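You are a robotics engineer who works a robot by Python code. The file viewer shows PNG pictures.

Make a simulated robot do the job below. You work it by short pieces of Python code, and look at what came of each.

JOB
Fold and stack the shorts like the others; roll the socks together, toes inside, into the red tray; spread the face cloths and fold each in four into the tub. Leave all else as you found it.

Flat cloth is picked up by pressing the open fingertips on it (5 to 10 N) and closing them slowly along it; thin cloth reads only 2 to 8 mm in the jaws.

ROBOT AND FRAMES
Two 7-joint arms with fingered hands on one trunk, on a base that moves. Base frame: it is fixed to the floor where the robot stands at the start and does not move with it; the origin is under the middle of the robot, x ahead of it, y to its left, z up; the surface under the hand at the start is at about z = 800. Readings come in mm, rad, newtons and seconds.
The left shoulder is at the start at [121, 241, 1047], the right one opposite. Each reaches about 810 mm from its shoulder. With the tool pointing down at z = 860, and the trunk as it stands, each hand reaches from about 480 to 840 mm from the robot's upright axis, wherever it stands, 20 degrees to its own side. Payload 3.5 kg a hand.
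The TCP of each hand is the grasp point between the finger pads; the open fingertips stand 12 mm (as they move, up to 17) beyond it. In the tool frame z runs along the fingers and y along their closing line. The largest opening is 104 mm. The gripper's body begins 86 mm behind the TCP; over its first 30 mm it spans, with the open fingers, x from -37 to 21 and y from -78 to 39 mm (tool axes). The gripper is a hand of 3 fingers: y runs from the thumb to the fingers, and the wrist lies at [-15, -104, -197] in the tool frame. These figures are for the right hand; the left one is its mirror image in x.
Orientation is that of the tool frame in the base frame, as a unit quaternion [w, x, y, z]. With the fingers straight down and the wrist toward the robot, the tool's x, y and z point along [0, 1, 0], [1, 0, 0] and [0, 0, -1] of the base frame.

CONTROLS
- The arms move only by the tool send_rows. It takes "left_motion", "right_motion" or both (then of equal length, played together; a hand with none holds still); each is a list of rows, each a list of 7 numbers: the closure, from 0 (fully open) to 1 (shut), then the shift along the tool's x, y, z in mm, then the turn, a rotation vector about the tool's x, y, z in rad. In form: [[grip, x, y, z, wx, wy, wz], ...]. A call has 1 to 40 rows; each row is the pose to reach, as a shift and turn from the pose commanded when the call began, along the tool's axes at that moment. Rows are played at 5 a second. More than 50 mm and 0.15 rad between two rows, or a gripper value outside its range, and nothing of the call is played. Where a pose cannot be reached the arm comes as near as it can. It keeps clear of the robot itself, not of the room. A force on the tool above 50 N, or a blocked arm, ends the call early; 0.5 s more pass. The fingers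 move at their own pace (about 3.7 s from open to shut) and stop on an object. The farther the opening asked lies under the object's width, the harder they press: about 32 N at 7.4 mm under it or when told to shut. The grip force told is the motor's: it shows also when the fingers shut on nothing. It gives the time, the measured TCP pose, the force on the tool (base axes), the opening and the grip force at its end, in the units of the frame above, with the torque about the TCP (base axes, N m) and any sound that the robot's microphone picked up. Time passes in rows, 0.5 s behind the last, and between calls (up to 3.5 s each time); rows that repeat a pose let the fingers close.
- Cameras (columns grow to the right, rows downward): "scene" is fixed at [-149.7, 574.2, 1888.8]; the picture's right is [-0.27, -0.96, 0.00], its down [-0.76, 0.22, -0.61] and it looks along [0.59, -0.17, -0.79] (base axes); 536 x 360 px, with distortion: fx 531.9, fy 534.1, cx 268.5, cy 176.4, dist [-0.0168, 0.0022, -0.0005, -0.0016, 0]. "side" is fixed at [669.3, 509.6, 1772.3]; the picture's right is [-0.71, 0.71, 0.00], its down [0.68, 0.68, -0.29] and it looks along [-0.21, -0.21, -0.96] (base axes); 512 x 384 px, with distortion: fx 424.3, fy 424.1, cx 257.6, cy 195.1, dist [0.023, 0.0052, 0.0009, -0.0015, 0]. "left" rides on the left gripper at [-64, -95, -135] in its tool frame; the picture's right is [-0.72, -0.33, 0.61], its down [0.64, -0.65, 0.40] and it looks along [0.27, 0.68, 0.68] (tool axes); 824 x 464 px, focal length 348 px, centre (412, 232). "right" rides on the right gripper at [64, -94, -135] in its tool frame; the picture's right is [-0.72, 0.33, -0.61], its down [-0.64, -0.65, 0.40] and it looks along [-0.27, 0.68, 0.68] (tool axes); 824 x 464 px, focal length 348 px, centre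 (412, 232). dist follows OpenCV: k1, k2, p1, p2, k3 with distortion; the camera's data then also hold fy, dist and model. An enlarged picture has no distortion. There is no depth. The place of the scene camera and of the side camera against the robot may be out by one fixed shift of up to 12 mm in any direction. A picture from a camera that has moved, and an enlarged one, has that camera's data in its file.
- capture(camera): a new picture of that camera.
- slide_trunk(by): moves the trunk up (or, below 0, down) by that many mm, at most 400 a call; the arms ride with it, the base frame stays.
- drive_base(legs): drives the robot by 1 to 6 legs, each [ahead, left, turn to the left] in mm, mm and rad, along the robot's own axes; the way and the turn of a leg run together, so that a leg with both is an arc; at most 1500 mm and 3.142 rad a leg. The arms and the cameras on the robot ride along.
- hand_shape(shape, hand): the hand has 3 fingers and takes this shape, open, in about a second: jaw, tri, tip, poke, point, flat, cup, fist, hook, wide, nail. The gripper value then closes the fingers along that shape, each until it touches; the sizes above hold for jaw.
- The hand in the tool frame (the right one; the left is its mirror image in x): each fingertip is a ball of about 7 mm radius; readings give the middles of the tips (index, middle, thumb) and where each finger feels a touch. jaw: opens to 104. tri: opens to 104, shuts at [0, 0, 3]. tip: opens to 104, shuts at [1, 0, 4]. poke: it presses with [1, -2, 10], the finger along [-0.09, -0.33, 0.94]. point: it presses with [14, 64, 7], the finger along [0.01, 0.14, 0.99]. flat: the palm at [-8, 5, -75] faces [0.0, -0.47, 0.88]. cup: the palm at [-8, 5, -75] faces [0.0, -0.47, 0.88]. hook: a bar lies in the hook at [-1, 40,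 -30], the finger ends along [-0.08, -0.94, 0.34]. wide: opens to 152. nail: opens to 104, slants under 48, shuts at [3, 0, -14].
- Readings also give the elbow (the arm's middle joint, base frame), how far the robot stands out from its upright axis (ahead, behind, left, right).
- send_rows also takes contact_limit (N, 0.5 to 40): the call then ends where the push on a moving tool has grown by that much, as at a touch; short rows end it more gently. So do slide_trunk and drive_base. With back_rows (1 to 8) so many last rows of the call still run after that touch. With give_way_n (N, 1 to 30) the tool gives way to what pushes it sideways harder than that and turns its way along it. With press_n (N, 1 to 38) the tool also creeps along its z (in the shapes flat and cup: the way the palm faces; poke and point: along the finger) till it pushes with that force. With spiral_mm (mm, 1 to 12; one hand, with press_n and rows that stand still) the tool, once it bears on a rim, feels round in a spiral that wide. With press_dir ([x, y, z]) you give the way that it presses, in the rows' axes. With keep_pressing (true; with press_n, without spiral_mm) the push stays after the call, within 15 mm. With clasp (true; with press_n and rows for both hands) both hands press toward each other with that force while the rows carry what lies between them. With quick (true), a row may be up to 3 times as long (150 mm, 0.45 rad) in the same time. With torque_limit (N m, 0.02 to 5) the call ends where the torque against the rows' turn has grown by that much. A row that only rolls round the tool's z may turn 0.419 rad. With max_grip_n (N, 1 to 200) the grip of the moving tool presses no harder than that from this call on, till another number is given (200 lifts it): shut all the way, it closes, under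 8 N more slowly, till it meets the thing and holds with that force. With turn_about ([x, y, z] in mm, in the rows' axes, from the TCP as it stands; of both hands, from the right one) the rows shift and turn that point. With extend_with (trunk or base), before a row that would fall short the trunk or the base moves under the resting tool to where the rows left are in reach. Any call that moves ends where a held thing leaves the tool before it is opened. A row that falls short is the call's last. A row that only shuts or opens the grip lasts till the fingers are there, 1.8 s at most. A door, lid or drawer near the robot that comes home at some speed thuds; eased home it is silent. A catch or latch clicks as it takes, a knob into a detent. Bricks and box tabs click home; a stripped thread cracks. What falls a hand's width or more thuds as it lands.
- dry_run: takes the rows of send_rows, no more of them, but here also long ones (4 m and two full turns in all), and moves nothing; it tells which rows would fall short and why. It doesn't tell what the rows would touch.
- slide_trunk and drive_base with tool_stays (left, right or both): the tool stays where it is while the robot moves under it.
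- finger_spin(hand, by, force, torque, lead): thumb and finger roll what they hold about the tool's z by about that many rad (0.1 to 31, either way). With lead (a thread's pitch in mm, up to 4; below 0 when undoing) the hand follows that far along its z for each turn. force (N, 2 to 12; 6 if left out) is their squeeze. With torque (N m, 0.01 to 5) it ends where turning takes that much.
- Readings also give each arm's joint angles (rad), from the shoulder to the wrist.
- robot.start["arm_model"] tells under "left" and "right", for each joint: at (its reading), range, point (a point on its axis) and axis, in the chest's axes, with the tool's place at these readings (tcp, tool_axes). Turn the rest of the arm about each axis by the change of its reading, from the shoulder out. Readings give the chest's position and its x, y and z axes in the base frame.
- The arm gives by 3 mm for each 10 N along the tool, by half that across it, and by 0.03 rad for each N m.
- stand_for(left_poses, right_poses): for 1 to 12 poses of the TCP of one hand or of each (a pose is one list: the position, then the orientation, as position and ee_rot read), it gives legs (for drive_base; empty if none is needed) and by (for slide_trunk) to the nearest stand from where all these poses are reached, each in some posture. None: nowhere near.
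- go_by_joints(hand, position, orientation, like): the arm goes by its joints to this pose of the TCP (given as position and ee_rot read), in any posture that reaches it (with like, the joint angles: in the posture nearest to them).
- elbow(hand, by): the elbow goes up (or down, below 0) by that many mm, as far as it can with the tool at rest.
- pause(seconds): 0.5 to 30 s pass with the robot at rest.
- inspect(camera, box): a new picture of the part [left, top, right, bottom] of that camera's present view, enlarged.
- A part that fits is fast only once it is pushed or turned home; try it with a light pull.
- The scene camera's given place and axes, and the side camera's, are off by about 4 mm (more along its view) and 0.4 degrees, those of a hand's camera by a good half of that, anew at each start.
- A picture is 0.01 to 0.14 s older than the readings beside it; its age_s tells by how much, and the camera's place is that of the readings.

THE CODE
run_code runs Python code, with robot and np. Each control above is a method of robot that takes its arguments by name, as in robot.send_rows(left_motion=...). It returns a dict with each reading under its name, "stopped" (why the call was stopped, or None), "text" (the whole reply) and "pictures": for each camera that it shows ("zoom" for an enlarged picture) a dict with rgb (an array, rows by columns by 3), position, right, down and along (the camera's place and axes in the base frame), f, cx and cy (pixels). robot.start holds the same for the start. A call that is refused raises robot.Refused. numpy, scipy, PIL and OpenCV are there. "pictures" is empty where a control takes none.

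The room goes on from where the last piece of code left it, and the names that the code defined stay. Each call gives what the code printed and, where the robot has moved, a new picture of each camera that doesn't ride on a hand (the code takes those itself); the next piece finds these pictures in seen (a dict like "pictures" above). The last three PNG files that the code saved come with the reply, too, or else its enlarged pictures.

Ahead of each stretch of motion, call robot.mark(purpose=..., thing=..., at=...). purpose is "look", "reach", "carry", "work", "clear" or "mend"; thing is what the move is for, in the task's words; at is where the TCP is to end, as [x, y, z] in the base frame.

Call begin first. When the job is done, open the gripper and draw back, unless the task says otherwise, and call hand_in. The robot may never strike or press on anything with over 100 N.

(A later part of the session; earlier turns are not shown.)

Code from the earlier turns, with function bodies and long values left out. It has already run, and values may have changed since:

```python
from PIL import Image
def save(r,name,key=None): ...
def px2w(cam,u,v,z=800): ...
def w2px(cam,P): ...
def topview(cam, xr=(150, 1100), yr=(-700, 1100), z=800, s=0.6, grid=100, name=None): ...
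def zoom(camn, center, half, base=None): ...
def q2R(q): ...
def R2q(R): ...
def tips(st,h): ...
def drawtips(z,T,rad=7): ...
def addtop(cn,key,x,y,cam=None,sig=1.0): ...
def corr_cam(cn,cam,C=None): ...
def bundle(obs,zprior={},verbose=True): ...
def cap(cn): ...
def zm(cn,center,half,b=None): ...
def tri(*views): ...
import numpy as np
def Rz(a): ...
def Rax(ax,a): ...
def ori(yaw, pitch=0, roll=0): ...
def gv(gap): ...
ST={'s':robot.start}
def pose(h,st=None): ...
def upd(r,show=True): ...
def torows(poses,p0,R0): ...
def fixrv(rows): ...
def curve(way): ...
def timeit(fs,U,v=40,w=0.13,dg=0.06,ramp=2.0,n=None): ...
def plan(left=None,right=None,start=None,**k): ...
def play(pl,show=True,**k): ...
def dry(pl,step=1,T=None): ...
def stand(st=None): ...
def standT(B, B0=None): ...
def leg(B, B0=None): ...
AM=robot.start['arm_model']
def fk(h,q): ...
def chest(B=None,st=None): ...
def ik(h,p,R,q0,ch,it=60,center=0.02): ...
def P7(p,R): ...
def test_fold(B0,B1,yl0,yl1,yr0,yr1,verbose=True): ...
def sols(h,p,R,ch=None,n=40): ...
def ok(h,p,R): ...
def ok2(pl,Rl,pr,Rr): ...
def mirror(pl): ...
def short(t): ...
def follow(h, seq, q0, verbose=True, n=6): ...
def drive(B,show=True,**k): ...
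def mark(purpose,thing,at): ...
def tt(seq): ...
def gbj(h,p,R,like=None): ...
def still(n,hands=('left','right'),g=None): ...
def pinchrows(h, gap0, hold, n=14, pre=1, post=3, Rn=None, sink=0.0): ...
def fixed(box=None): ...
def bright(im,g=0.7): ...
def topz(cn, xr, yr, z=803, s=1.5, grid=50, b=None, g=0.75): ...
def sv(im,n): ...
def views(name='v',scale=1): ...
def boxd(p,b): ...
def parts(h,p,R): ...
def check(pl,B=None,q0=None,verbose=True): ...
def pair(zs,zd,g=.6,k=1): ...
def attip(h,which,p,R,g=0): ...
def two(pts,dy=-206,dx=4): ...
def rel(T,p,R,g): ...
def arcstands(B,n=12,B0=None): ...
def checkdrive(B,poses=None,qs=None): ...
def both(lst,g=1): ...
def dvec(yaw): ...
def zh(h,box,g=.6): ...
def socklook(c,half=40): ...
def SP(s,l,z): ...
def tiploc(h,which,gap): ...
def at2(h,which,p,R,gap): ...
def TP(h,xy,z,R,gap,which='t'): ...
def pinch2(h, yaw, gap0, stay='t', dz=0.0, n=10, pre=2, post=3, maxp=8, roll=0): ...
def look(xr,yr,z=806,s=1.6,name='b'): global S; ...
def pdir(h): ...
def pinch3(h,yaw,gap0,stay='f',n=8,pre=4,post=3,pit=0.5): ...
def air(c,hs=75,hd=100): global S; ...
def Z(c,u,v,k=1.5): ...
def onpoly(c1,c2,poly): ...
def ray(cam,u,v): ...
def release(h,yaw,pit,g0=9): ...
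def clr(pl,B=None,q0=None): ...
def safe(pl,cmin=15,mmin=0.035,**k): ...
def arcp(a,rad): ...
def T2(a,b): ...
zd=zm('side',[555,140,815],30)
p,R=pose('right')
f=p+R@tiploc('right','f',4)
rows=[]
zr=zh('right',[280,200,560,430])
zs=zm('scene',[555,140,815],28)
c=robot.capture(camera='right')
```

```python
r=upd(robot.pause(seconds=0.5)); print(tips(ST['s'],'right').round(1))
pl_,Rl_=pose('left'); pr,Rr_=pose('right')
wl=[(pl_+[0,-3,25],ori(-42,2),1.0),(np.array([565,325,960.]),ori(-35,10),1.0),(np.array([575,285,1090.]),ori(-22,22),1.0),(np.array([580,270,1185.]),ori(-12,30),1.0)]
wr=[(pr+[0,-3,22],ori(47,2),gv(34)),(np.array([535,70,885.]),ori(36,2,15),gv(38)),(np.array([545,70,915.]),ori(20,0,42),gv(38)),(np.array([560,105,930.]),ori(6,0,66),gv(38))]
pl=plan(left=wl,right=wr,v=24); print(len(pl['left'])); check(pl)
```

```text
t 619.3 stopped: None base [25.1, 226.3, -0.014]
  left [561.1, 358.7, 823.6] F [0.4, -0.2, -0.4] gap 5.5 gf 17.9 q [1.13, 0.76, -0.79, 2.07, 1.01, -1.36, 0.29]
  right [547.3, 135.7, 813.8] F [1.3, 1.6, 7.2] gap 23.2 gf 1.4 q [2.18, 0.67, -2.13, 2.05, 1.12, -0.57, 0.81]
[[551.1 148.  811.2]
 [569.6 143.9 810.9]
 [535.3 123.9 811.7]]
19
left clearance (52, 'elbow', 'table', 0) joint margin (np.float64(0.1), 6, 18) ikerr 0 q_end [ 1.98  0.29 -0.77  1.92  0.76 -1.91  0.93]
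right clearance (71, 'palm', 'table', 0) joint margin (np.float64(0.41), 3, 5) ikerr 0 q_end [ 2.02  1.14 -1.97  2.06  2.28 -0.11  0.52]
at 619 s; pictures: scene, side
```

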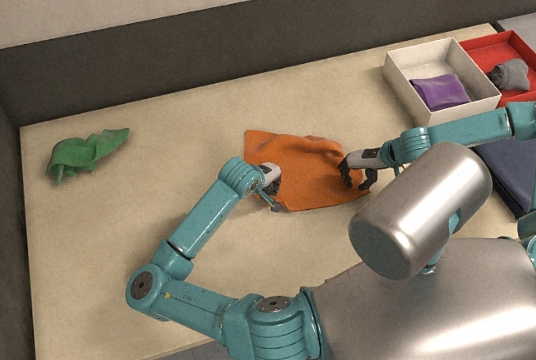

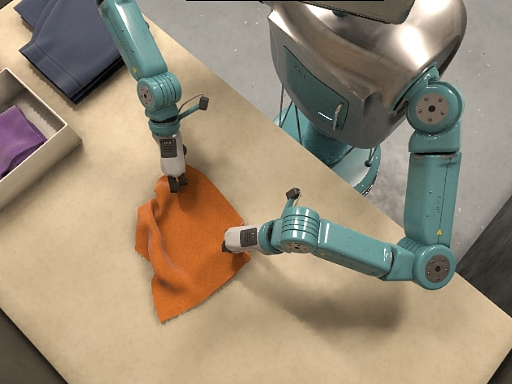

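```python
wl=[(pl_+[0,-3,25],ori(-42,2),1.0),(np.array([565,325,960.]),ori(-35,12),1.0),(np.array([575,285,1090.]),ori(-22,26),1.0),(np.array([582,270,1185.]),ori(-12,36),1.0)]
r0=(pr+[0,0,12],ori(47,2),gv(30))
pl=plan(left=wl,right=[(pr+[0,-3,30],ori(47,2),gv(34))]+wr[1:],start={'left':(pl_,Rl_,1.0),'right':r0},v=24)
pl['left']=[(pl_,Rl_,1.0)]*2+pl['left']; pl['right']=[(pr+[0,0,5],ori(47,2),gv(28)),r0]+pl['right']
check(pl); mark('work','orange face cloth: lift it by one corner',wl[-1][0]); r=safe(pl)
L,Rr,zs,zd=air([580,260,980],hs=100,hd=110)
```

```text
left clearance (52, 'elbow', 'table', 0) joint margin (np.float64(0.14), 6, 18) ikerr 0 q_end [ 1.93  0.31 -0.77  2.01  0.66 -1.87  0.94]
right clearance (75, 'palm', 'table', 0) joint margin (np.float64(0.42), 3, 5) ikerr 0 q_end [ 2.02  1.14 -1.97  2.06  2.28 -0.11  0.53]
t 623.9 stopped: None base [25.1, 226.3, -0.014]
  left [582.8, 269.1, 1184.4] F [-0.9, 1.1, -2.4] gap 5.3 gf 18.0 q [1.98, 0.35, -0.83, 2.0, 0.71, -1.83, 0.98]
  right [559.5, 104.0, 926.4] F [0.7, -0.8, -2.4] gap 36.6 gf 0.0 q [2.02, 1.14, -1.97, 2.07, 2.24, -0.11, 0.56]
   > left joints allow a turn about the tool's z of: [3.491, -2.269]
   > right joints allow a turn about the tool's z of: [2.967, 0.0]
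at 626 s; pictures: scene, side, a.png, b.png
```

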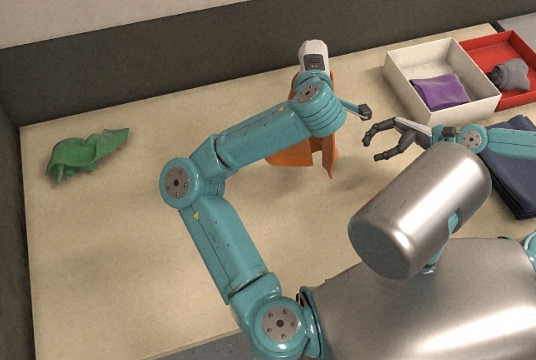

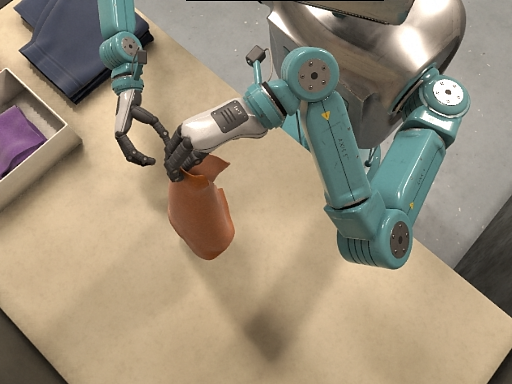

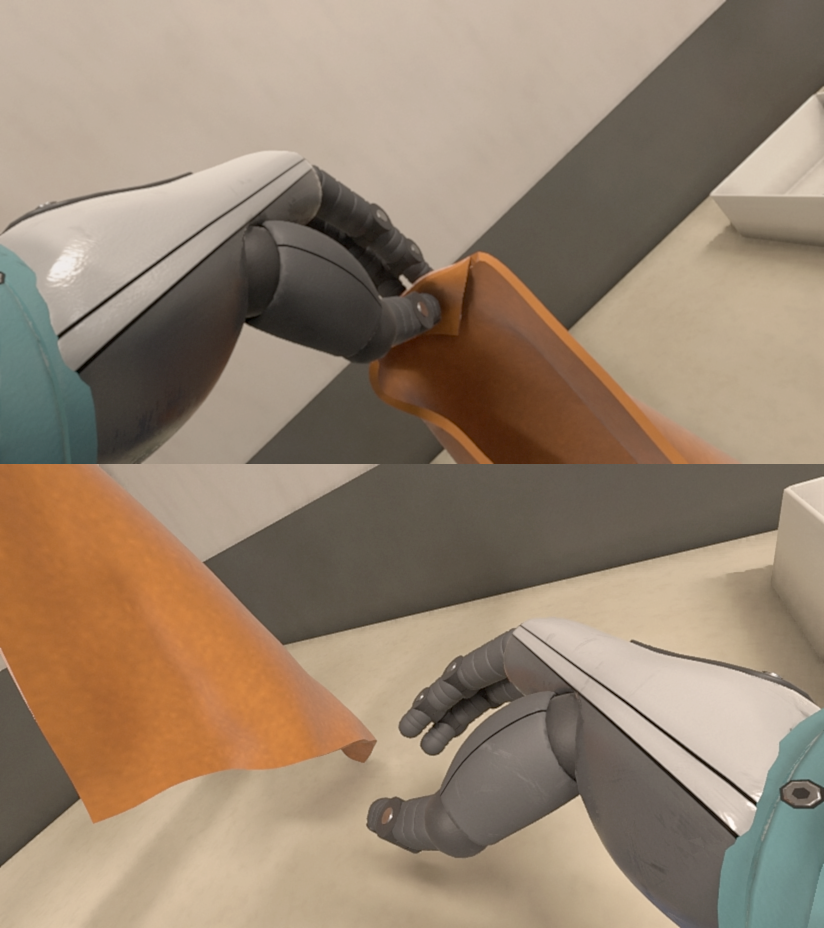

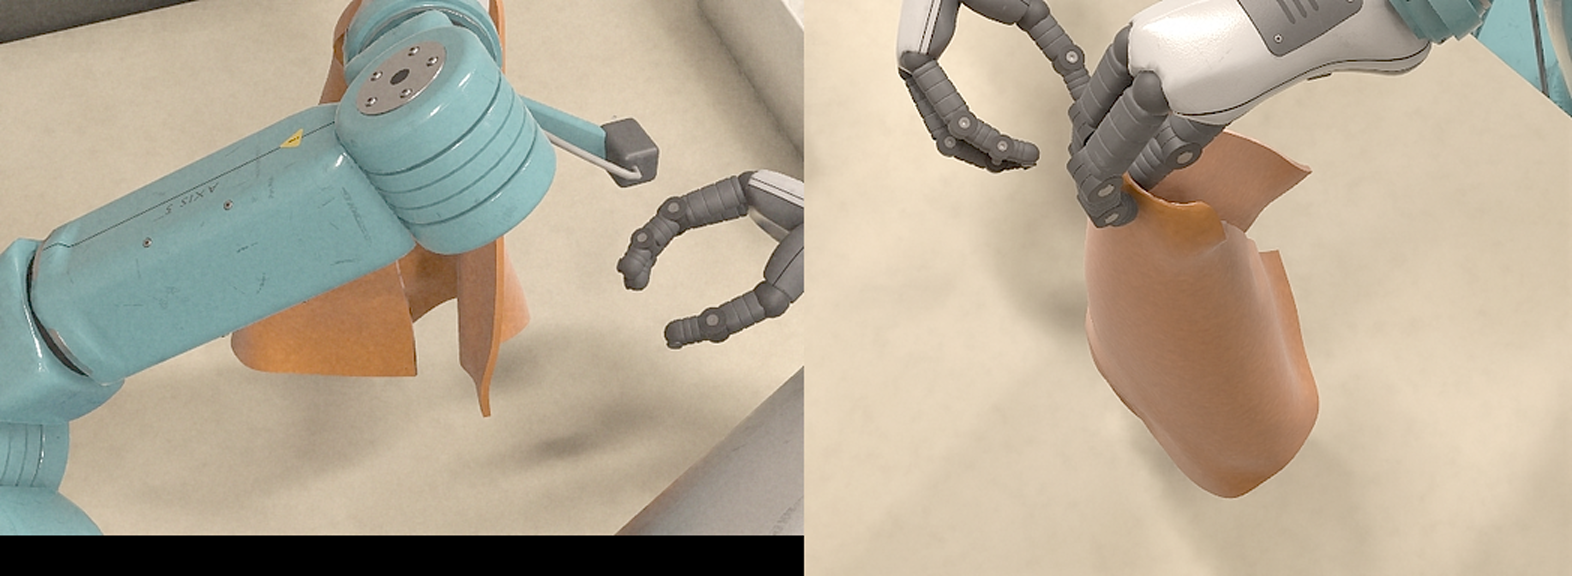

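```python
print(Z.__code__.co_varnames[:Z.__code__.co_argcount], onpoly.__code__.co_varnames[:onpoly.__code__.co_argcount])
print('R',tri(Z(zs,487,415),Z(zd,1310,170),(Rr,95,358)))
print('Q',tri(Z(zs,416,376),Z(zd,1280,251)))
Rw=tri(Z(zs,487,415),Z(zd,1310,170),(Rr,95,358))[0]
# edge points seen by the right camera, crossed with the scene/side pictures
def cross(cam,u,v,cam2,poly):
    d=ray(cam,u,v)[0]; ts=np.arange(60,500,1.0); P=cam['position']+ts[:,None]*d
    uv=w2px(cam2,P); poly=np.array(poly,float); best=(1e9,)
    for a,b in zip(poly[:-1],poly[1:]):
        t=np.clip(((uv-a)@(b-a))/((b-a)@(b-a)),0,1); dd=np.linalg.norm(uv-(a+t[:,None]*(b-a)),axis=1); i=dd.argmin(); best=min(best,(dd[i],i))
    return P[best[1]].round(0),round(best[0],1)
up=[Z(zs,u,v)[1:] for u,v in[(487,415),(486,385),(495,350),(499,300),(498,245)]]
lo=[Z(zd,u,v)[1:] for u,v in[(1310,170),(1290,188),(1265,208),(1245,232)]]
up2=[Z(zd,u,v)[1:] for u,v in[(1310,170),(1285,160),(1262,143),(1228,131)]]
for u,v in[(80,328),(62,296),(35,254),(0,180)]: print('up',cross(Rr,u,v,zs,up),cross(Rr,u,v,zd,up2))
for u,v in[(125,343),(165,323),(205,309),(250,306)]: print('lo',cross(Rr,u,v,zd,lo))
```

```text
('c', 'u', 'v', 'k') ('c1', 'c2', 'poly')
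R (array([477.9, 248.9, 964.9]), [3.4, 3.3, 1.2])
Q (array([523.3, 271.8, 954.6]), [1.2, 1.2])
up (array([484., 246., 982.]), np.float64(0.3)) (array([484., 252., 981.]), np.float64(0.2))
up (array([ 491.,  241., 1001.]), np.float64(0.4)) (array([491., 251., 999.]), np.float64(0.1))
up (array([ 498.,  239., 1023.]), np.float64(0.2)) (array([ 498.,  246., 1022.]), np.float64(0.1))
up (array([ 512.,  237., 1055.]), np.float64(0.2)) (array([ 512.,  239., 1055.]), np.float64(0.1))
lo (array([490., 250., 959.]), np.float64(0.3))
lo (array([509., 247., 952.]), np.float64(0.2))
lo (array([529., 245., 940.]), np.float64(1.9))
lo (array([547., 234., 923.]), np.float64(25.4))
at 626 s; pictures: none, as the robot has not moved
```

```python
pl_,Rl_=pose('left'); pr,Rr_=pose('right')
Rw=np.array([478,248.5,965.]); Gw=Rw+25*np.array([0.92,-0.04,0.39])
for hy,hp,dy in[(28,(650,320,1185),0),(40,(650,330,1185),0),(50,(650,340,1185),0),(40,(650,330,1185),10)]:
    d=hy+12; hp=np.array(hp,float); G=hp+Rz(d)@(Gw-pl_) if Rz(90)[0,1]<-0.99 else None
    gy=-90+d+dy; Rg=ori(gy,0,85)
    pl=plan(left=[(hp,ori(hy,36),1.0)],right=[(G-Rg[:,2]*70+[0,0,0],Rg,gv(34)),(G,Rg,gv(34))])
    print(hy,gy,G.round(0)); check(pl)
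```

```text
28 -50 [601. 251. 975.]
left clearance (246, 'elbow', 'table', 0) joint margin (np.float64(0.03), 6, 7) ikerr 0 q_end [ 2.37  0.24 -1.43  1.57  0.74 -1.98  1.43]
right clearance (-61, 'elbow', 'table', 12) joint margin (np.float64(0.03), 3, 2) ikerr 27 q_end [ 0.71 -0.08 -0.86  2.1   2.41  1.3  -0.97]
40 -38 [617. 252. 975.]
left clearance (247, 'elbow', 'table', 0) joint margin (np.float64(0.03), 6, 4) ikerr 0 q_end [ 2.54  0.14 -1.7   1.41  0.96 -1.98  1.6 ]
right clearance (-52, 'elbow', 'table', 7) joint margin (np.float64(0.03), 3, 2) ikerr 16 q_end [ 0.9   0.18 -0.9   2.12  2.76  1.21 -0.83]
50 -28 [631. 258. 975.]
left clearance (247, 'elbow', 'table', 0) joint margin (np.float64(0.03), 6, 3) ikerr 0 q_end [ 2.62  0.02 -1.89  1.25  1.13 -1.98  1.68]
right clearance (0, 'elbow', 'stack', 11) joint margin (np.float64(0.03), 3, 5) ikerr 38 q_end [ 1.27  0.52 -1.27  2.05  2.83  1.03 -0.32]
40 -28 [617. 252. 975.]
left clearance (247, 'elbow', 'table', 0) joint margin (np.float64(0.03), 6, 3) ikerr 0 q_end [ 2.54  0.14 -1.7   1.41  0.96 -1.98  1.6 ]
right clearance (-7, 'elbow', 'stack', 9) joint margin (np.float64(0.03), 3, 5) ikerr 31 q_end [ 1.26  0.54 -1.27  2.11  2.83  1.07 -0.33]
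at 626 s; pictures: none, as the robot has not moved
```

```python
print(np.round(AM['right']['range'],2).tolist(), np.round(AM['left']['range'],2).tolist())
res=[]
for hy,hpit,hroll in[(28,45,0),(38,50,0),(30,45,-20)]:
  for hp in[(640,250,1170),(690,230,1170),(690,290,1170)]:
    hp=np.array(hp,float); d=hy+12
    pl=plan(left=[(hp,ori(hy,hpit,hroll),1.0)]); c=clr(pl)['left']
    print('L',hy,hpit,hroll,hp,min(c[0]),round(c[1],2),round(c[2]))
    if hroll: continue
    G=hp+Rz(d)@(Gw-pl_); a=dvec(d)
    for gy,ro in[(-90+d+30,75),(-90+d+20,65),(-90+d+30,55)]:
        Rg=ori(gy,0,ro); pl=plan(right=[(G-a*60,Rg,gv(38)),(G,Rg,gv(38))]); c=clr(pl)['right']
        print('    R',gy,ro,G.round(0),min(c[0]),round(c[1],2),round(c[2]))
```

```text
[[-1.15, 2.97], [-0.4, 2.57], [-2.57, 2.57], [0.03, 2.51], [-2.86, 2.86], [-2.01, 2.01], [-3.0, 3.0]] [[-1.15, 2.97], [-0.4, 2.57], [-2.57, 2.57], [0.03, 2.51], [-2.86, 2.86], [-2.01, 2.01], [-3.0, 3.0]]
L 28 45 0 [ 640.  250. 1170.] 248 0.03 0
    R -20 75 [591. 181. 960.] 110 0.03 13
    R -30 65 [591. 181. 960.] 112 0.03 41
    R -20 55 [591. 181. 960.] 114 0.03 30
L 28 45 0 [ 690.  230. 1170.] 247 0.05 0
    R -20 75 [641. 161. 960.] 109 0.03 0
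    R -30 65 [641. 161. 960.] 111 0.03 24
    R -20 55 [641. 161. 960.] 113 0.03 23
L 28 45 0 [ 690.  290. 1170.] 247 0.03 0
    R -20 75 [641. 221. 960.] 113 0.03 10
    R -30 65 [641. 221. 960.] 114 0.03 83
    R -20 55 [641. 221. 960.] 117 0.03 24
L 38 50 0 [ 640.  250. 1170.] 248 0.03 0
    R -10 75 [604. 173. 960.] 110 0.04 0
    R -20 65 [604. 173. 960.] 112 0.03 13
    R -10 55 [604. 173. 960.] 115 0.03 17
L 38 50 0 [ 690.  230. 1170.] 248 0.03 0
    R -10 75 [654. 153. 960.] 109 0.21 0
    R -20 65 [654. 153. 960.] 111 0.03 7
    R -10 55 [654. 153. 960.] 114 0.03 10
L 38 50 0 [ 690.  290. 1170.] 247 0.03 0
    R -10 75 [654. 213. 960.] 112 0.14 0
    R -20 65 [654. 213. 960.] 115 0.03 12
    R -10 55 [654. 213. 960.] 117 0.03 8
L 30 45 -20 [ 640.  250. 1170.] 243 0.03 0
L 30 45 -20 [ 690.  230. 1170.] 239 0.17 0
L 30 45 -20 [ 690.  290. 1170.] 226 0.18 0
at 626 s; pictures: none, as the robot has not moved
```

```python
hp=np.array([700,255,1170.]); Rh=ori(40,50,-12); d=52
G=hp+Rz(d)@(Gw-pl_); print(G)
Rg=ori(-10,0,75)
pl=plan(left=[(hp,Rh,1.0)],right=[(G-dvec(65)*85,Rg,gv(40))],v=16); print(len(pl['left'])); check(pl); 
try: dry(pl)
except Exception as e: print(e)
```

```text
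[666.6599236  177.24243249 960.35      ]
10
left clearance (246, 'elbow', 'table', 0) joint margin (np.float64(0.04), 6, 7) ikerr 0 q_end [ 2.06 -0.03 -1.28  1.34  0.05 -1.97  1.38]
right clearance (107, 'wrist', 'stack', 0) joint margin (np.float64(0.33), 3, 8) ikerr 0 q_end [ 2.23  0.98 -2.24  2.01  2.42  0.27  0.67]
at 630 s; pictures: scene, side
```

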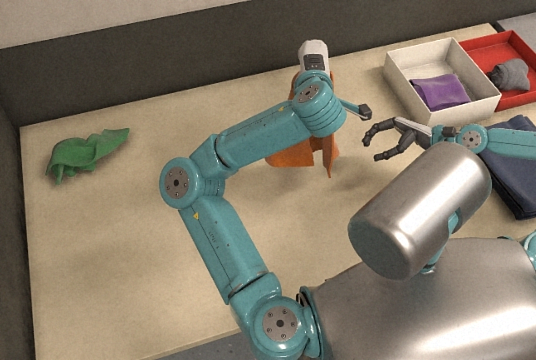

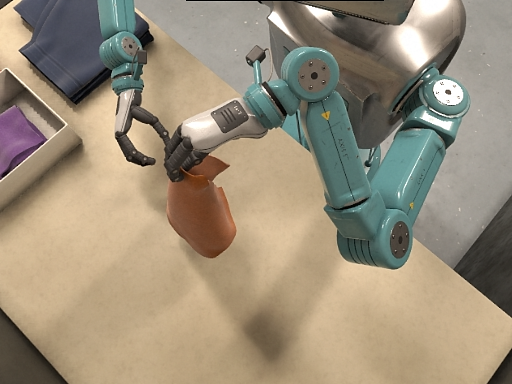

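```python
mark('reach','orange face cloth: second corner',G); r=safe(pl,mmin=0.03)
L,Rr,zs,zd=air([670,200,980],hs=80,hd=90)
```

```text
t 632.9 stopped: None base [25.1, 226.3, -0.014]
  left [700.0, 255.4, 1169.6] F [-2.1, 0.9, -1.3] gap 5.3 gf 17.9 q [2.08, -0.03, -1.31, 1.34, 0.09, -1.96, 1.4]
  right [630.6, 100.2, 960.7] F [1.5, -0.8, -3.4] gap 38.4 gf 0.0 q [2.23, 0.98, -2.25, 2.0, 2.42, 0.27, 0.67]
   > left joints allow a turn about the tool's z of: [2.618, -0.698]
   > right joints allow a turn about the tool's z of: [0.349, -6.283]
at 635 s; pictures: scene, side, a.png, b.png
```

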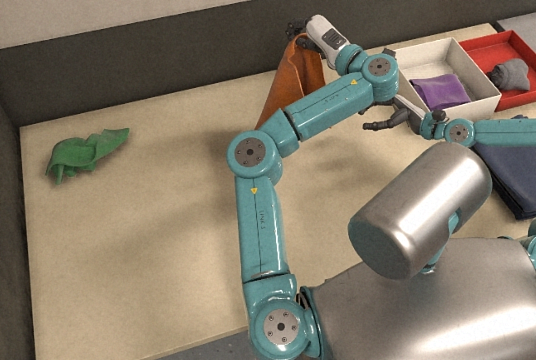

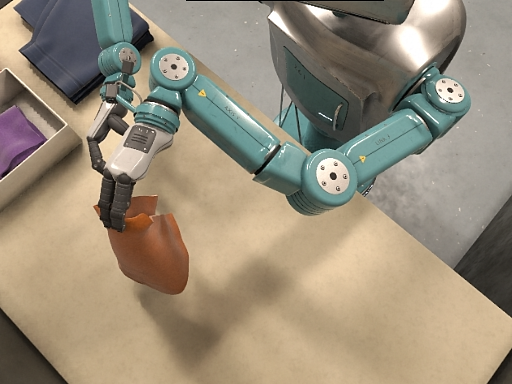

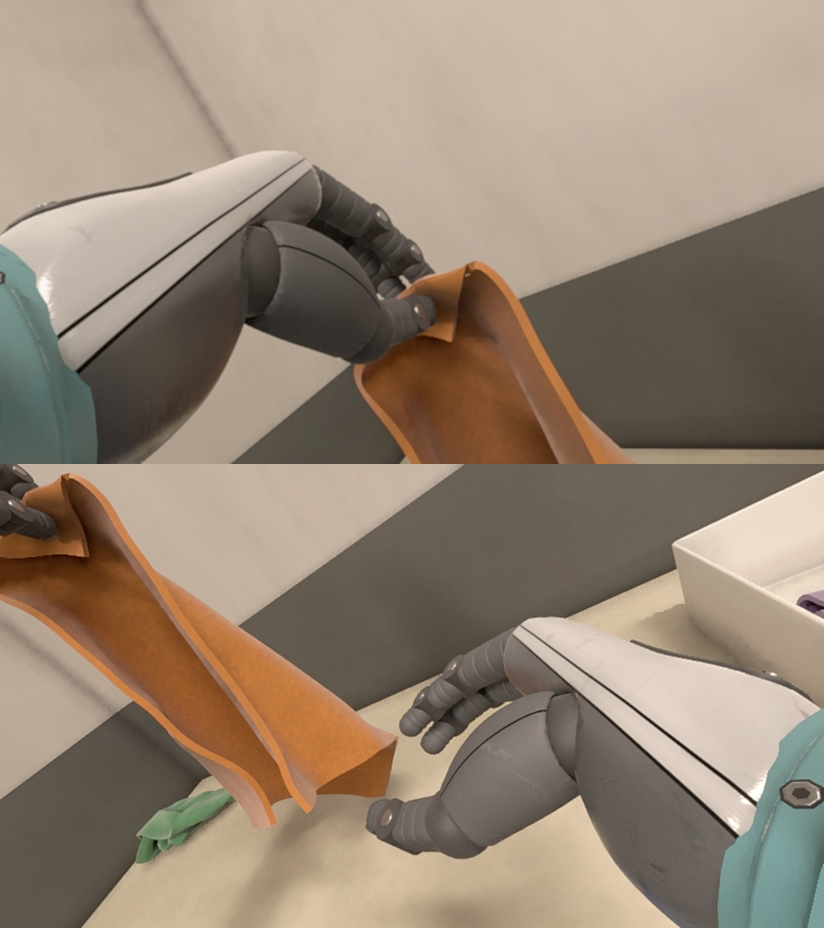

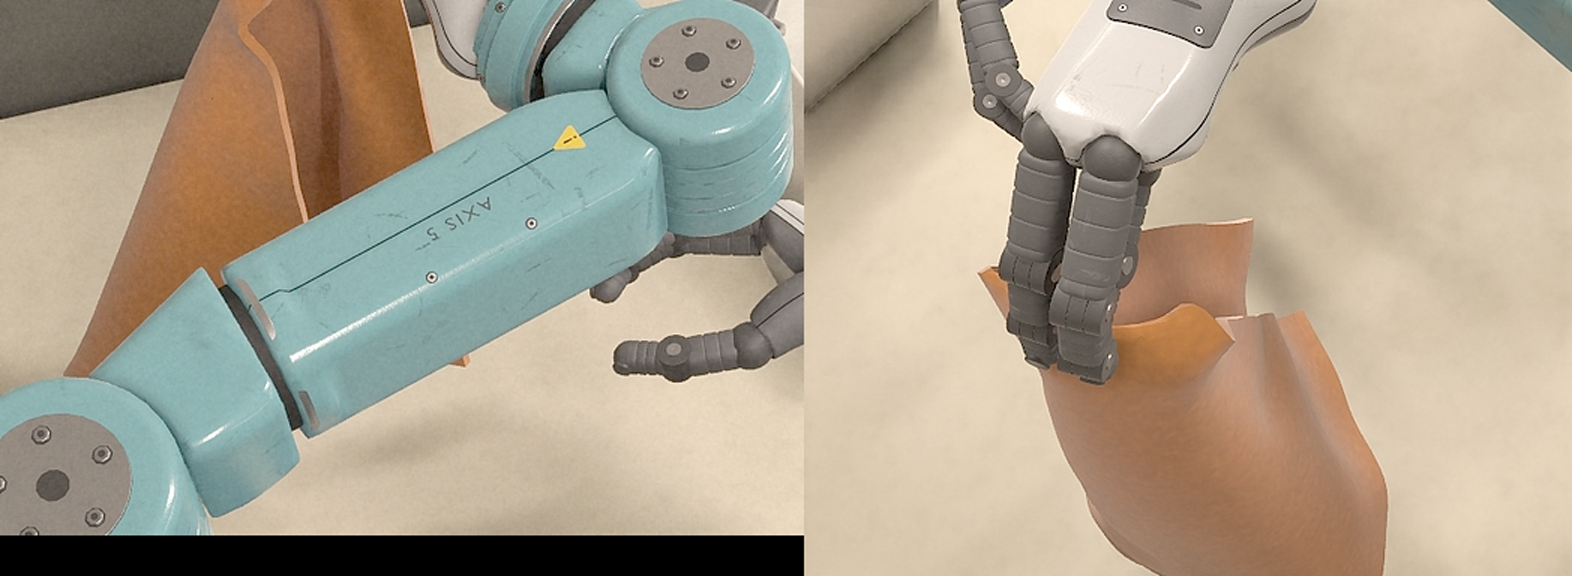

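```python
zr=zh('right',[200,220,460,400]); sv(bright(zr['rgb'],.7),'a.png')
print('R',tri(Z(zs,466,365),Z(zd,1252,221),(Rr,311,349)))
print('Q',tri(Z(zd,1306,313),(Rr,272,361)))
up2=[Z(zd,u,v)[1:] for u,v in[(1252,221),(1205,221),(1170,226),(1140,230)]]
lo=[Z(zd,u,v)[1:] for u,v in[(1252,221),(1249,260),(1246,300),(1246,315)]]
for u,v in[(296,327),(280,295),(255,255),(225,215)]: print('up',cross(Rr,u,v,zd,up2))
for u,v in[(314,338),(312,325),(303,312)]: print('lo?',cross(Rr,u,v,zd,lo))
```

```text
R (array([628.3, 180.8, 948.4]), [2.0, 2.8, 1.6])
Q (array([636.8, 232.1, 939.1]), [0.9, 0.9])
up (array([635., 181., 964.]), np.float64(0.2))
up (array([643., 181., 984.]), np.float64(0.0))
up (array([ 654.,  184., 1010.]), np.float64(0.7))
up (array([ 664.,  189., 1038.]), np.float64(0.7))
lo? (array([653., 204., 933.]), np.float64(0.1))
lo? (array([663., 208., 937.]), np.float64(7.9))
lo? (array([667., 210., 948.]), np.float64(14.7))
at 639 s; pictures: a.png
```

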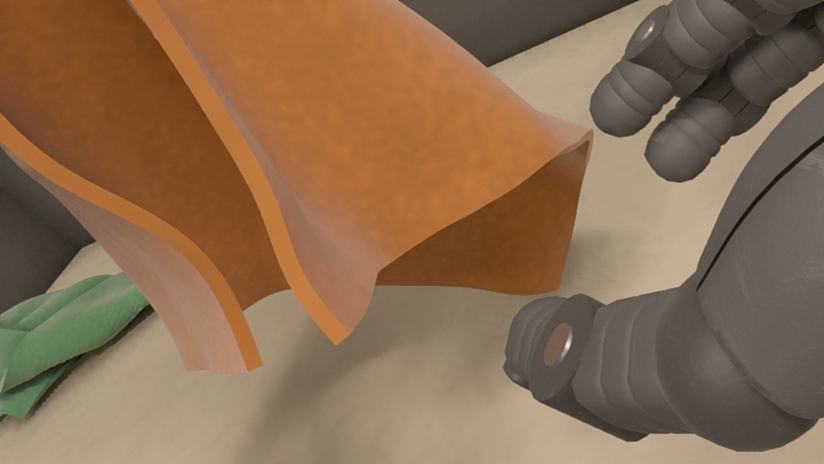

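```python
G=np.array([651,195,960.]); Rg=ori(-19,0,78)
pl=plan(right=[(G-dvec(60)*45,Rg,gv(48)),(G,Rg,gv(48))],v=14); check(pl)
h='right'; p0,R0=pose(h)
from scipy.spatial.transform import Rotation as _Ro
rows=[[g]+list(R0.T@(p-p0))+list(_Ro.from_matrix(R0.T@R).as_rotvec()) for p,R,g in pl['right']]
print(robot.dry_run(right_motion=[[float(a) for a in r_] for r_ in rows])['text'][:600]); print(ST['s']['right_elbow'])
```

```text
right clearance (112, 'palm', 'tub', 0) joint margin (np.float64(0.04), 5, 8) ikerr 0 q_end [ 2.26  0.57 -2.31  2.01  2.83  0.75  0.58]
every row is in reach
right fingertips at the last pose, as now bent (base frame): [[678.0, 191.0, 965.0], [677.0, 187.0, 948.0], [627.0, 206.0, 959.0]]
[317.0, -261.0, 1105.0]
at 639 s; pictures: scene, side
```

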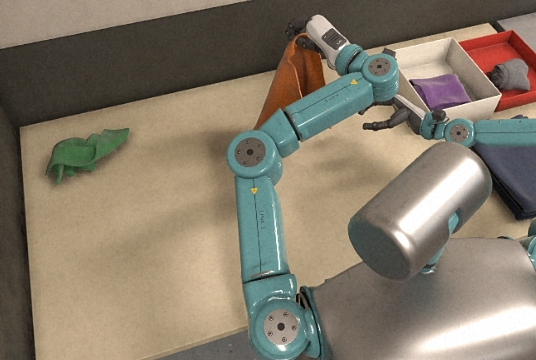

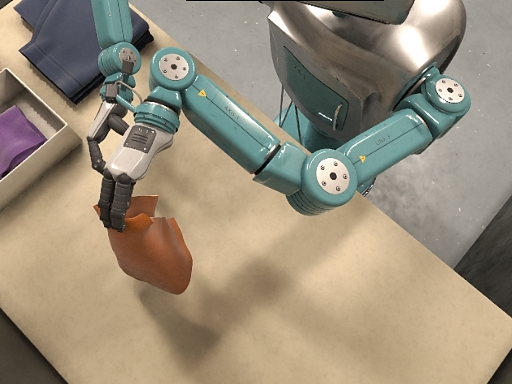

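```python
r=safe(pl,mmin=0.02); print(tips(ST['s'],'right').round(1))
L,Rr,zs,zd=air([650,200,960],hs=50,hd=60)
```

```text
t 641.6 stopped: None base [25.1, 226.3, -0.014]
  left [700.0, 254.9, 1169.9] F [-2.0, 1.4, -1.4] gap 5.3 gf 17.8 q [2.08, -0.03, -1.31, 1.34, 0.09, -1.96, 1.4]
  right [651.5, 195.1, 959.4] F [1.5, -0.1, -3.8] gap 46.7 gf 0.1 q [2.24, 0.58, -2.29, 2.01, 2.84, 0.74, 0.55]
   > right joints allow a turn about the tool's z of: [0.0, -5.061]
[[681.1 190.7 964.5]
 [681.3 186.5 948.3]
 [622.4 207.9 959.1]]
at 642 s; pictures: scene, side, a.png, b.png
```

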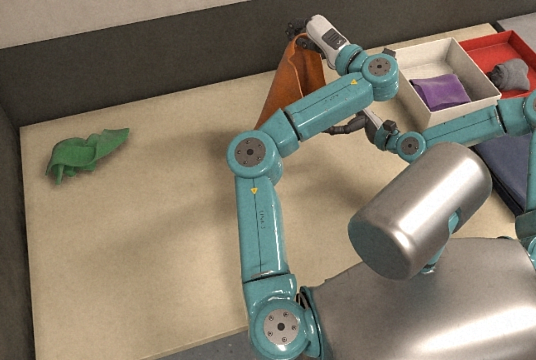

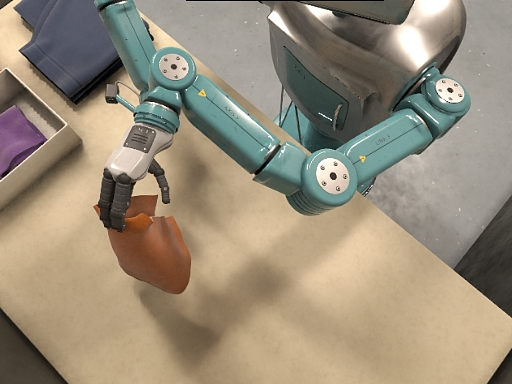

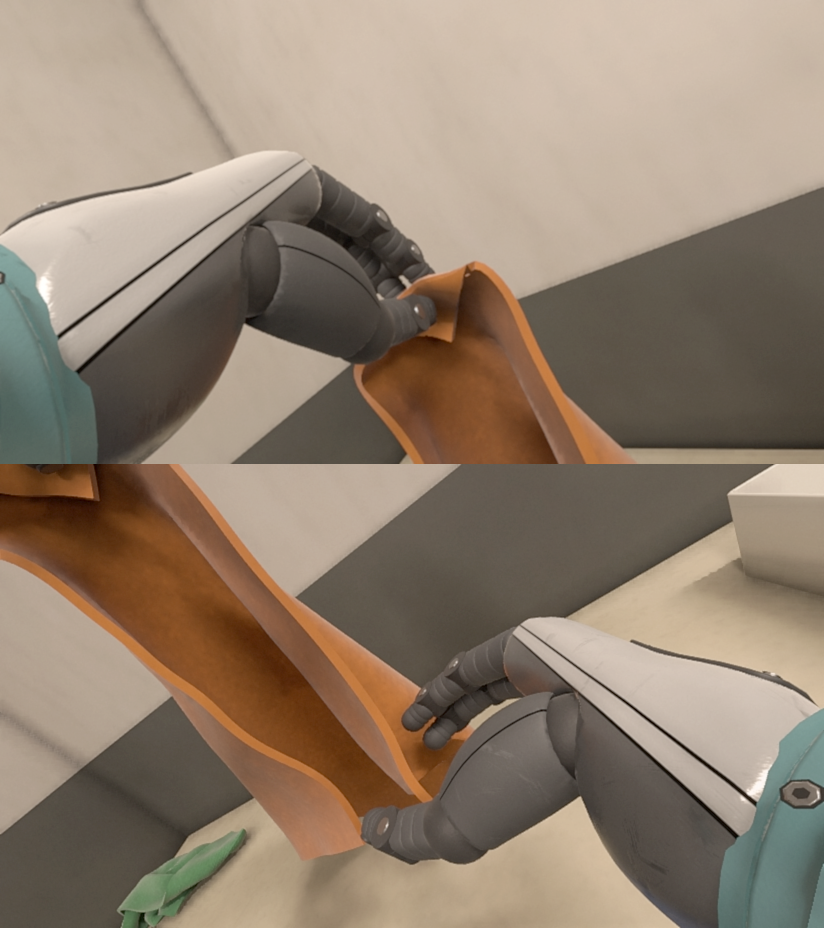

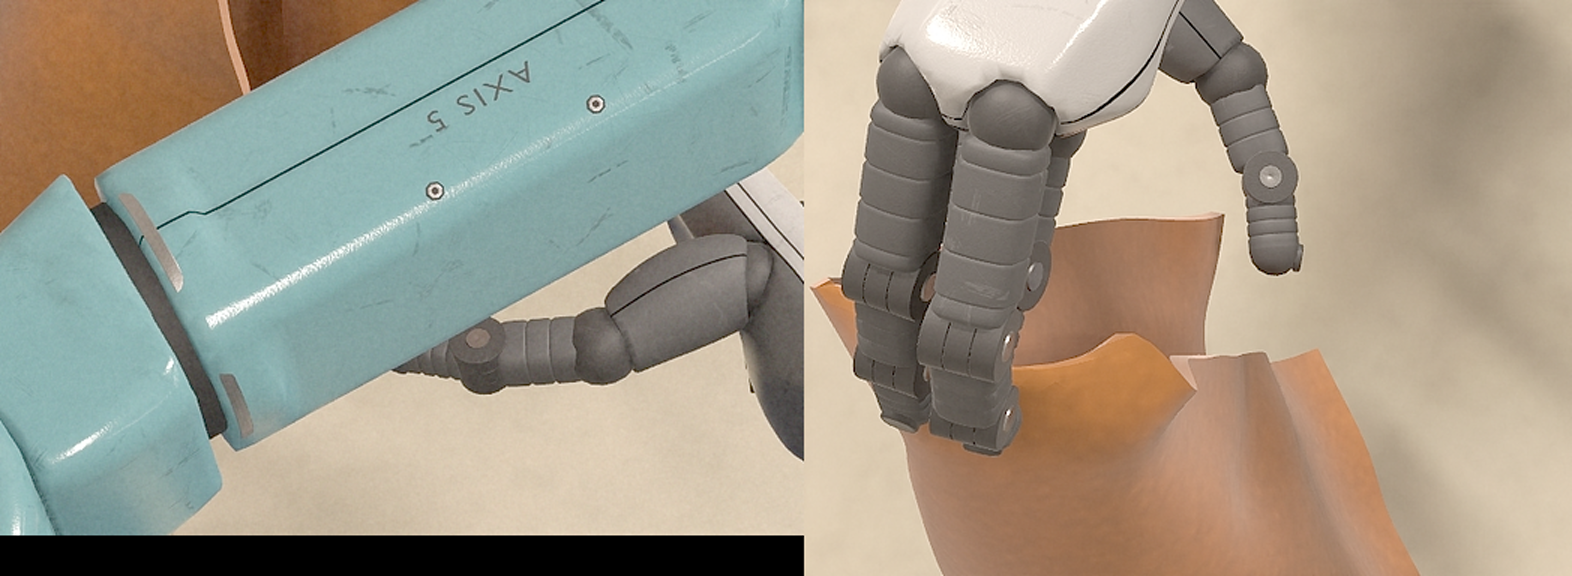

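```python
print(cross(zd,*Z(zd,1222,215)[1:],Rr,[(380,290),(440,345)]) if 0 else px2w(zd,*Z(zd,1222,215)[1:],947))
G2=G+[4,2.5,1.5]
pl={'right':[(G+(G2-G)*min(1,(i+1)/4),Rg,gv(g)) for i,g in enumerate([40,32,24,16,8,0])]+[(G2,Rg,1.0)]*3}
r=play(pl,max_grip_n=18); L,Rr,zs,zd=air([650,200,960],hs=50,hd=60)
```

```text
[627.28669427 183.36059555 947.        ]
t 644.9 stopped: None base [25.1, 226.3, -0.014]
  left [700.0, 255.0, 1169.8] F [-1.5, 1.4, -1.6] gap 5.3 gf 18.1 q [2.09, -0.03, -1.32, 1.34, 0.11, -1.96, 1.41]
  right [654.9, 197.0, 961.4] F [1.2, -0.2, -3.9] gap 0.0 gf 17.8 q [2.26, 0.56, -2.3, 2.0, 2.84, 0.74, 0.57]
   > right joints allow a turn about the tool's z of: [0.0, -5.061]
at 646 s; pictures: scene, side, a.png, b.png
```

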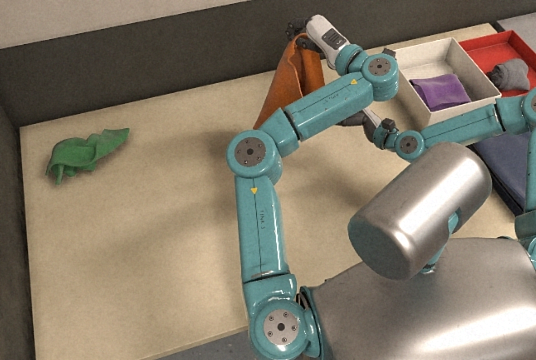

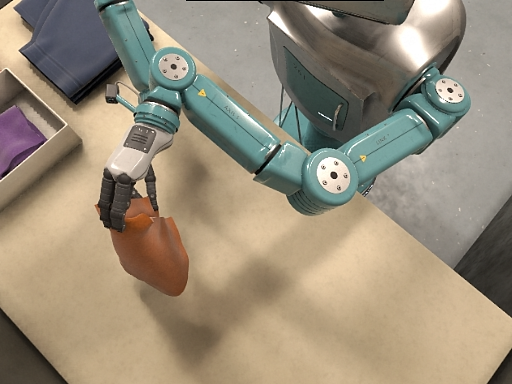

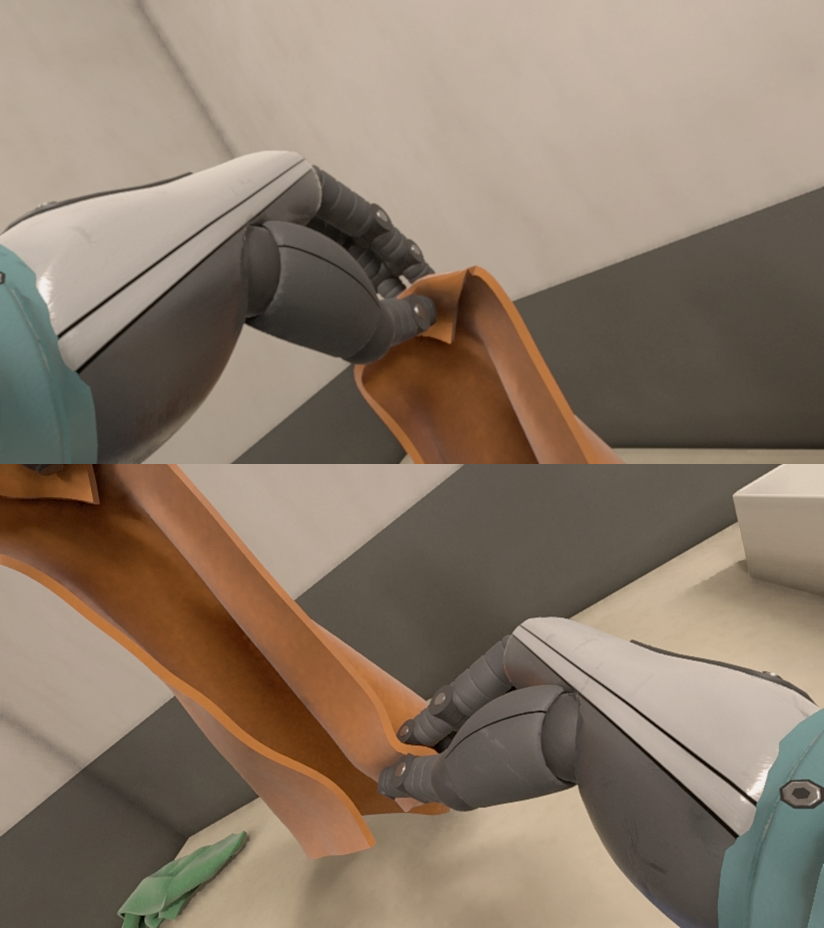

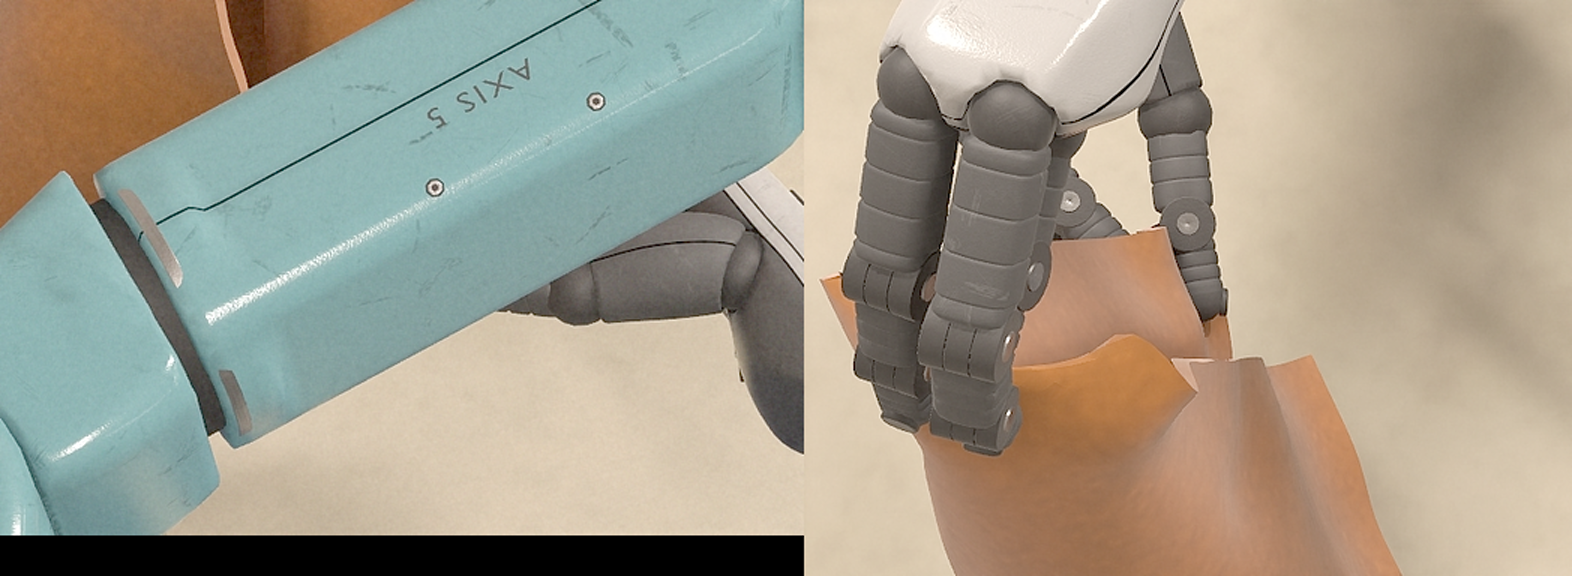

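```python
from scipy.spatial.transform import Rotation as _Ro, Slerp as _Sl
def slR(Ra,Rb,s): return _Sl([0,1],_Ro.from_matrix([Ra,Rb]))(float(np.clip(s,0,1))).as_matrix()
def sm(s): s=np.clip(s,0,1); return s*s*(3-2*s)
def hh(pl):
    w=(1e9,)
    for i,((p,R,g),(p2,R2,g2)) in enumerate(zip(pl['left'],pl['right'])):
        A_=parts('left',p,R); B_=parts('right',p2,R2)
        for k,(c,r_) in A_.items():
            for k2,(c2,r2) in B_.items(): w=min(w,(round(np.linalg.norm(c-c2)-r_-r2),k,k2,i))
    return w
def swing(Lend,Rend,n,up=25,eL=1.4,eR=1.0):
    pL,RL=pose('left'); pR,RR=pose('right'); v0=pL-pR; v1=Lend[0]-Rend[0]; m0=(pL+pR)/2; m1=(Lend[0]+Rend[0])/2
    a=np.arccos(v0@v1/np.linalg.norm(v0)/np.linalg.norm(v1)); out={'left':[],'right':[]}
    for i in range(1,n+1):
        u=i/n; s=0.5*u+0.5*sm(u)
        dv=(np.sin((1-s)*a)*v0/np.linalg.norm(v0)+np.sin(s*a)*v1/np.linalg.norm(v1))/np.sin(a); ln=(1-s)*np.linalg.norm(v0)+s*np.linalg.norm(v1)-8*np.sin(np.pi*s)
        m=m0+(m1-m0)*s+[0,0,up*np.sin(np.pi*s)]
        out['left'].append((m+dv*ln/2,slR(RL,Lend[1],1-(1-s)**eL),1.0)); out['right'].append((m-dv*ln/2,slR(RR,Rend[1],1-(1-s)**eR),1.0))
    return out
Lh=(np.array([490,338,1092.]),ori(-8,22,-25)); Rh=(np.array([486,113,1112.]),ori(6,22,15))
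pl=swing(Lh,Rh,20); check(pl); print(hh(pl))
zr=zh('right',[330,230,520,380]); sv(bright(zr['rgb'],.7),'a.png')
```

```text
left clearance (143, 'elbow', 'table', 19) joint margin (np.float64(0.04), 6, 0) ikerr 0 q_end [ 1.55  0.69 -0.4   2.44  1.17 -1.77  1.26]
right clearance (139, 'wrist', 'table', 0) joint margin (np.float64(0.03), 1, 13) ikerr 112 q_end [ 2.94  0.7  -2.54  2.02  2.83 -0.05 -0.09]
(87, 'wrist', 'cam', 0)
at 646 s; pictures: a.png
```

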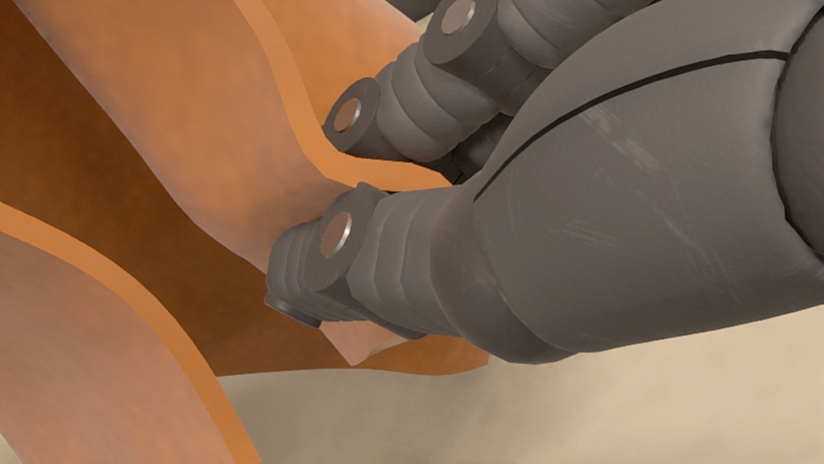

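```python
def swing(Lend,Rend,n,up=25,Lk=None,Rk=None,ez=1.0):
    pL,RL=pose('left'); pR,RR=pose('right'); v0=pL-pR; v1=Lend[0]-Rend[0]; m0=(pL+pR)/2; m1=(Lend[0]+Rend[0])/2
    a=np.arccos(v0@v1/np.linalg.norm(v0)/np.linalg.norm(v1)); out={'left':[],'right':[]}
    def key(R0,K,R1):
        K=[(0,R0)]+(K or [])+[(1,R1)]; return _Sl([k[0] for k in K],_Ro.from_matrix([k[1] for k in K]))
    sL,sR=key(RL,Lk,Lend[1]),key(RR,Rk,Rend[1])
    for i in range(1,n+1):
        u=i/n; s=(0.5*u+0.5*sm(u))**ez
        dv=(np.sin((1-s)*a)*v0/np.linalg.norm(v0)+np.sin(s*a)*v1/np.linalg.norm(v1))/np.sin(a); ln=(1-s)*np.linalg.norm(v0)+s*np.linalg.norm(v1)-8*np.sin(np.pi*s)
        m=m0+(m1-m0)*s+[0,0,up*np.sin(np.pi*s)]
        out['left'].append((m+dv*ln/2,sL(u).as_matrix(),1.0)); out['right'].append((m-dv*ln/2,sR(u).as_matrix(),1.0))
    return out
def maxstep(pl): return {h:(round(max(np.linalg.norm(b[0]-a[0]) for a,b in zip([pose(h)]+v[:-1],v))),round(max(np.linalg.norm(_Ro.from_matrix(a[1].T@b[1]).as_rotvec()) for a,b in zip([pose(h)]+v[:-1],v)),3)) for h,v in pl.items()}
Lh=(np.array([500,338,1092.]),ori(-8,20,-25)); Rh=(np.array([496,113,1112.]),ori(8,20,15))
for Rk in [[(0.4,ori(15,-5,30))],[(0.4,ori(25,0,35))],[(0.45,ori(15,-10,15))],[(0.25,ori(10,0,55)),(0.55,ori(22,3,20))]]:
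    pl=swing(Lh,Rh,22,up=10,Lk=[(0.6,ori(0,30,-25))],Rk=Rk,ez=1.25); check(pl); print(hh(pl),maxstep(pl))
```

```text
left clearance (164, 'elbow', 'table', 21) joint margin (np.float64(0.07), 6, 0) ikerr 0 q_end [ 1.63  0.78 -0.52  2.39  1.21 -1.66  1.28]
right clearance (146, 'palm', 'table', 0) joint margin (np.float64(0.03), 1, 11) ikerr 77 q_end [ 2.94  0.87 -1.92  2.3   1.49 -0.99  1.49]
(68, 'cam', 'cam', 4) {'left': (15, np.float64(0.07)), 'right': (15, np.float64(0.118))}
left clearance (164, 'elbow', 'table', 21) joint margin (np.float64(0.07), 6, 0) ikerr 0 q_end [ 1.63  0.78 -0.52  2.39  1.21 -1.66  1.28]
right clearance (144, 'palm', 'table', 0) joint margin (np.float64(0.03), 1, 16) ikerr 0 q_end [ 2.94  0.87 -1.92  2.3   1.49 -0.99  1.49]
(82, 'cam', 'cam', 2) {'left': (15, np.float64(0.07)), 'right': (15, np.float64(0.12))}
left clearance (164, 'elbow', 'table', 21) joint margin (np.float64(0.07), 6, 0) ikerr 0 q_end [ 1.63  0.78 -0.52  2.39  1.21 -1.66  1.28]
right clearance (147, 'palm', 'table', 0) joint margin (np.float64(0.03), 1, 11) ikerr 7 q_end [ 2.94  0.87 -1.92  2.3   1.49 -0.99  1.49]
(55, 'cam', 'cam', 5) {'left': (15, np.float64(0.07)), 'right': (15, np.float64(0.13))}
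left clearance (164, 'elbow', 'table', 21) joint margin (np.float64(0.07), 6, 0) ikerr 0 q_end [ 1.63  0.78 -0.52  2.39  1.21 -1.66  1.28]
right clearance (143, 'palm', 'table', 0) joint margin (np.float64(0.03), 1, 12) ikerr 0 q_end [ 2.94  0.87 -1.92  2.3   1.49 -0.99  1.49]
(83, 'cam', 'cam', 2) {'left': (15, np.float64(0.07)), 'right': (15, np.float64(0.117))}
at 646 s; pictures: none, as the robot has not moved
```

```python
def dryall(pl):
    k={}
    for h,ps in pl.items():
        p0,R0=pose(h); k[h+'_motion']=[[float(a) for a in [g]+list(R0.T@(p-p0))+list(_Ro.from_matrix(R0.T@R).as_rotvec())] for p,R,g in ps]
    t=robot.dry_run(**k)['text']; print(t[:400]); return t.startswith('every row is in reach')
if dryall(pl):
    mark('work','orange face cloth: hang it from two corners',Rh[0]); r=safe(pl,mmin=0.02)
    L,Rr,zs,zd=air([500,226,980],hs=110,hd=130)
```

```text
every row is in reach
left fingertips at the last pose, as now bent (base frame): [[510.0, 328.0, 1095.0], [516.0, 343.0, 1087.0], [497.0, 338.0, 1089.0]]
right fingertips at the last pose, as now bent (base frame): [[500.0, 122.0, 1110.0], [500.0, 104.0, 1106.0], [489.0, 114.0, 1104.0]]
t 650.4 stopped: None base [25.1, 226.3, -0.014]
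  left [500.2, 337.4, 1091.1] F [0.8, 1.1, -0.8] gap 5.3 gf 18.3 q [1.63, 0.78, -0.53, 2.39, 1.21, -1.65, 1.29]
  right [495.7, 112.4, 1111.2] F [0.7, 0.2, -2.1] gap 0.0 gf 18.3 q [2.63, 0.92, -1.58, 2.31, 1.41, -1.2, 1.47]
   > left joints allow a turn about the tool's z of: [4.014, -2.443]
   > right joints allow a turn about the tool's z of: [2.269, -4.014]
at 652 s; pictures: scene, side, a.png, b.png
```

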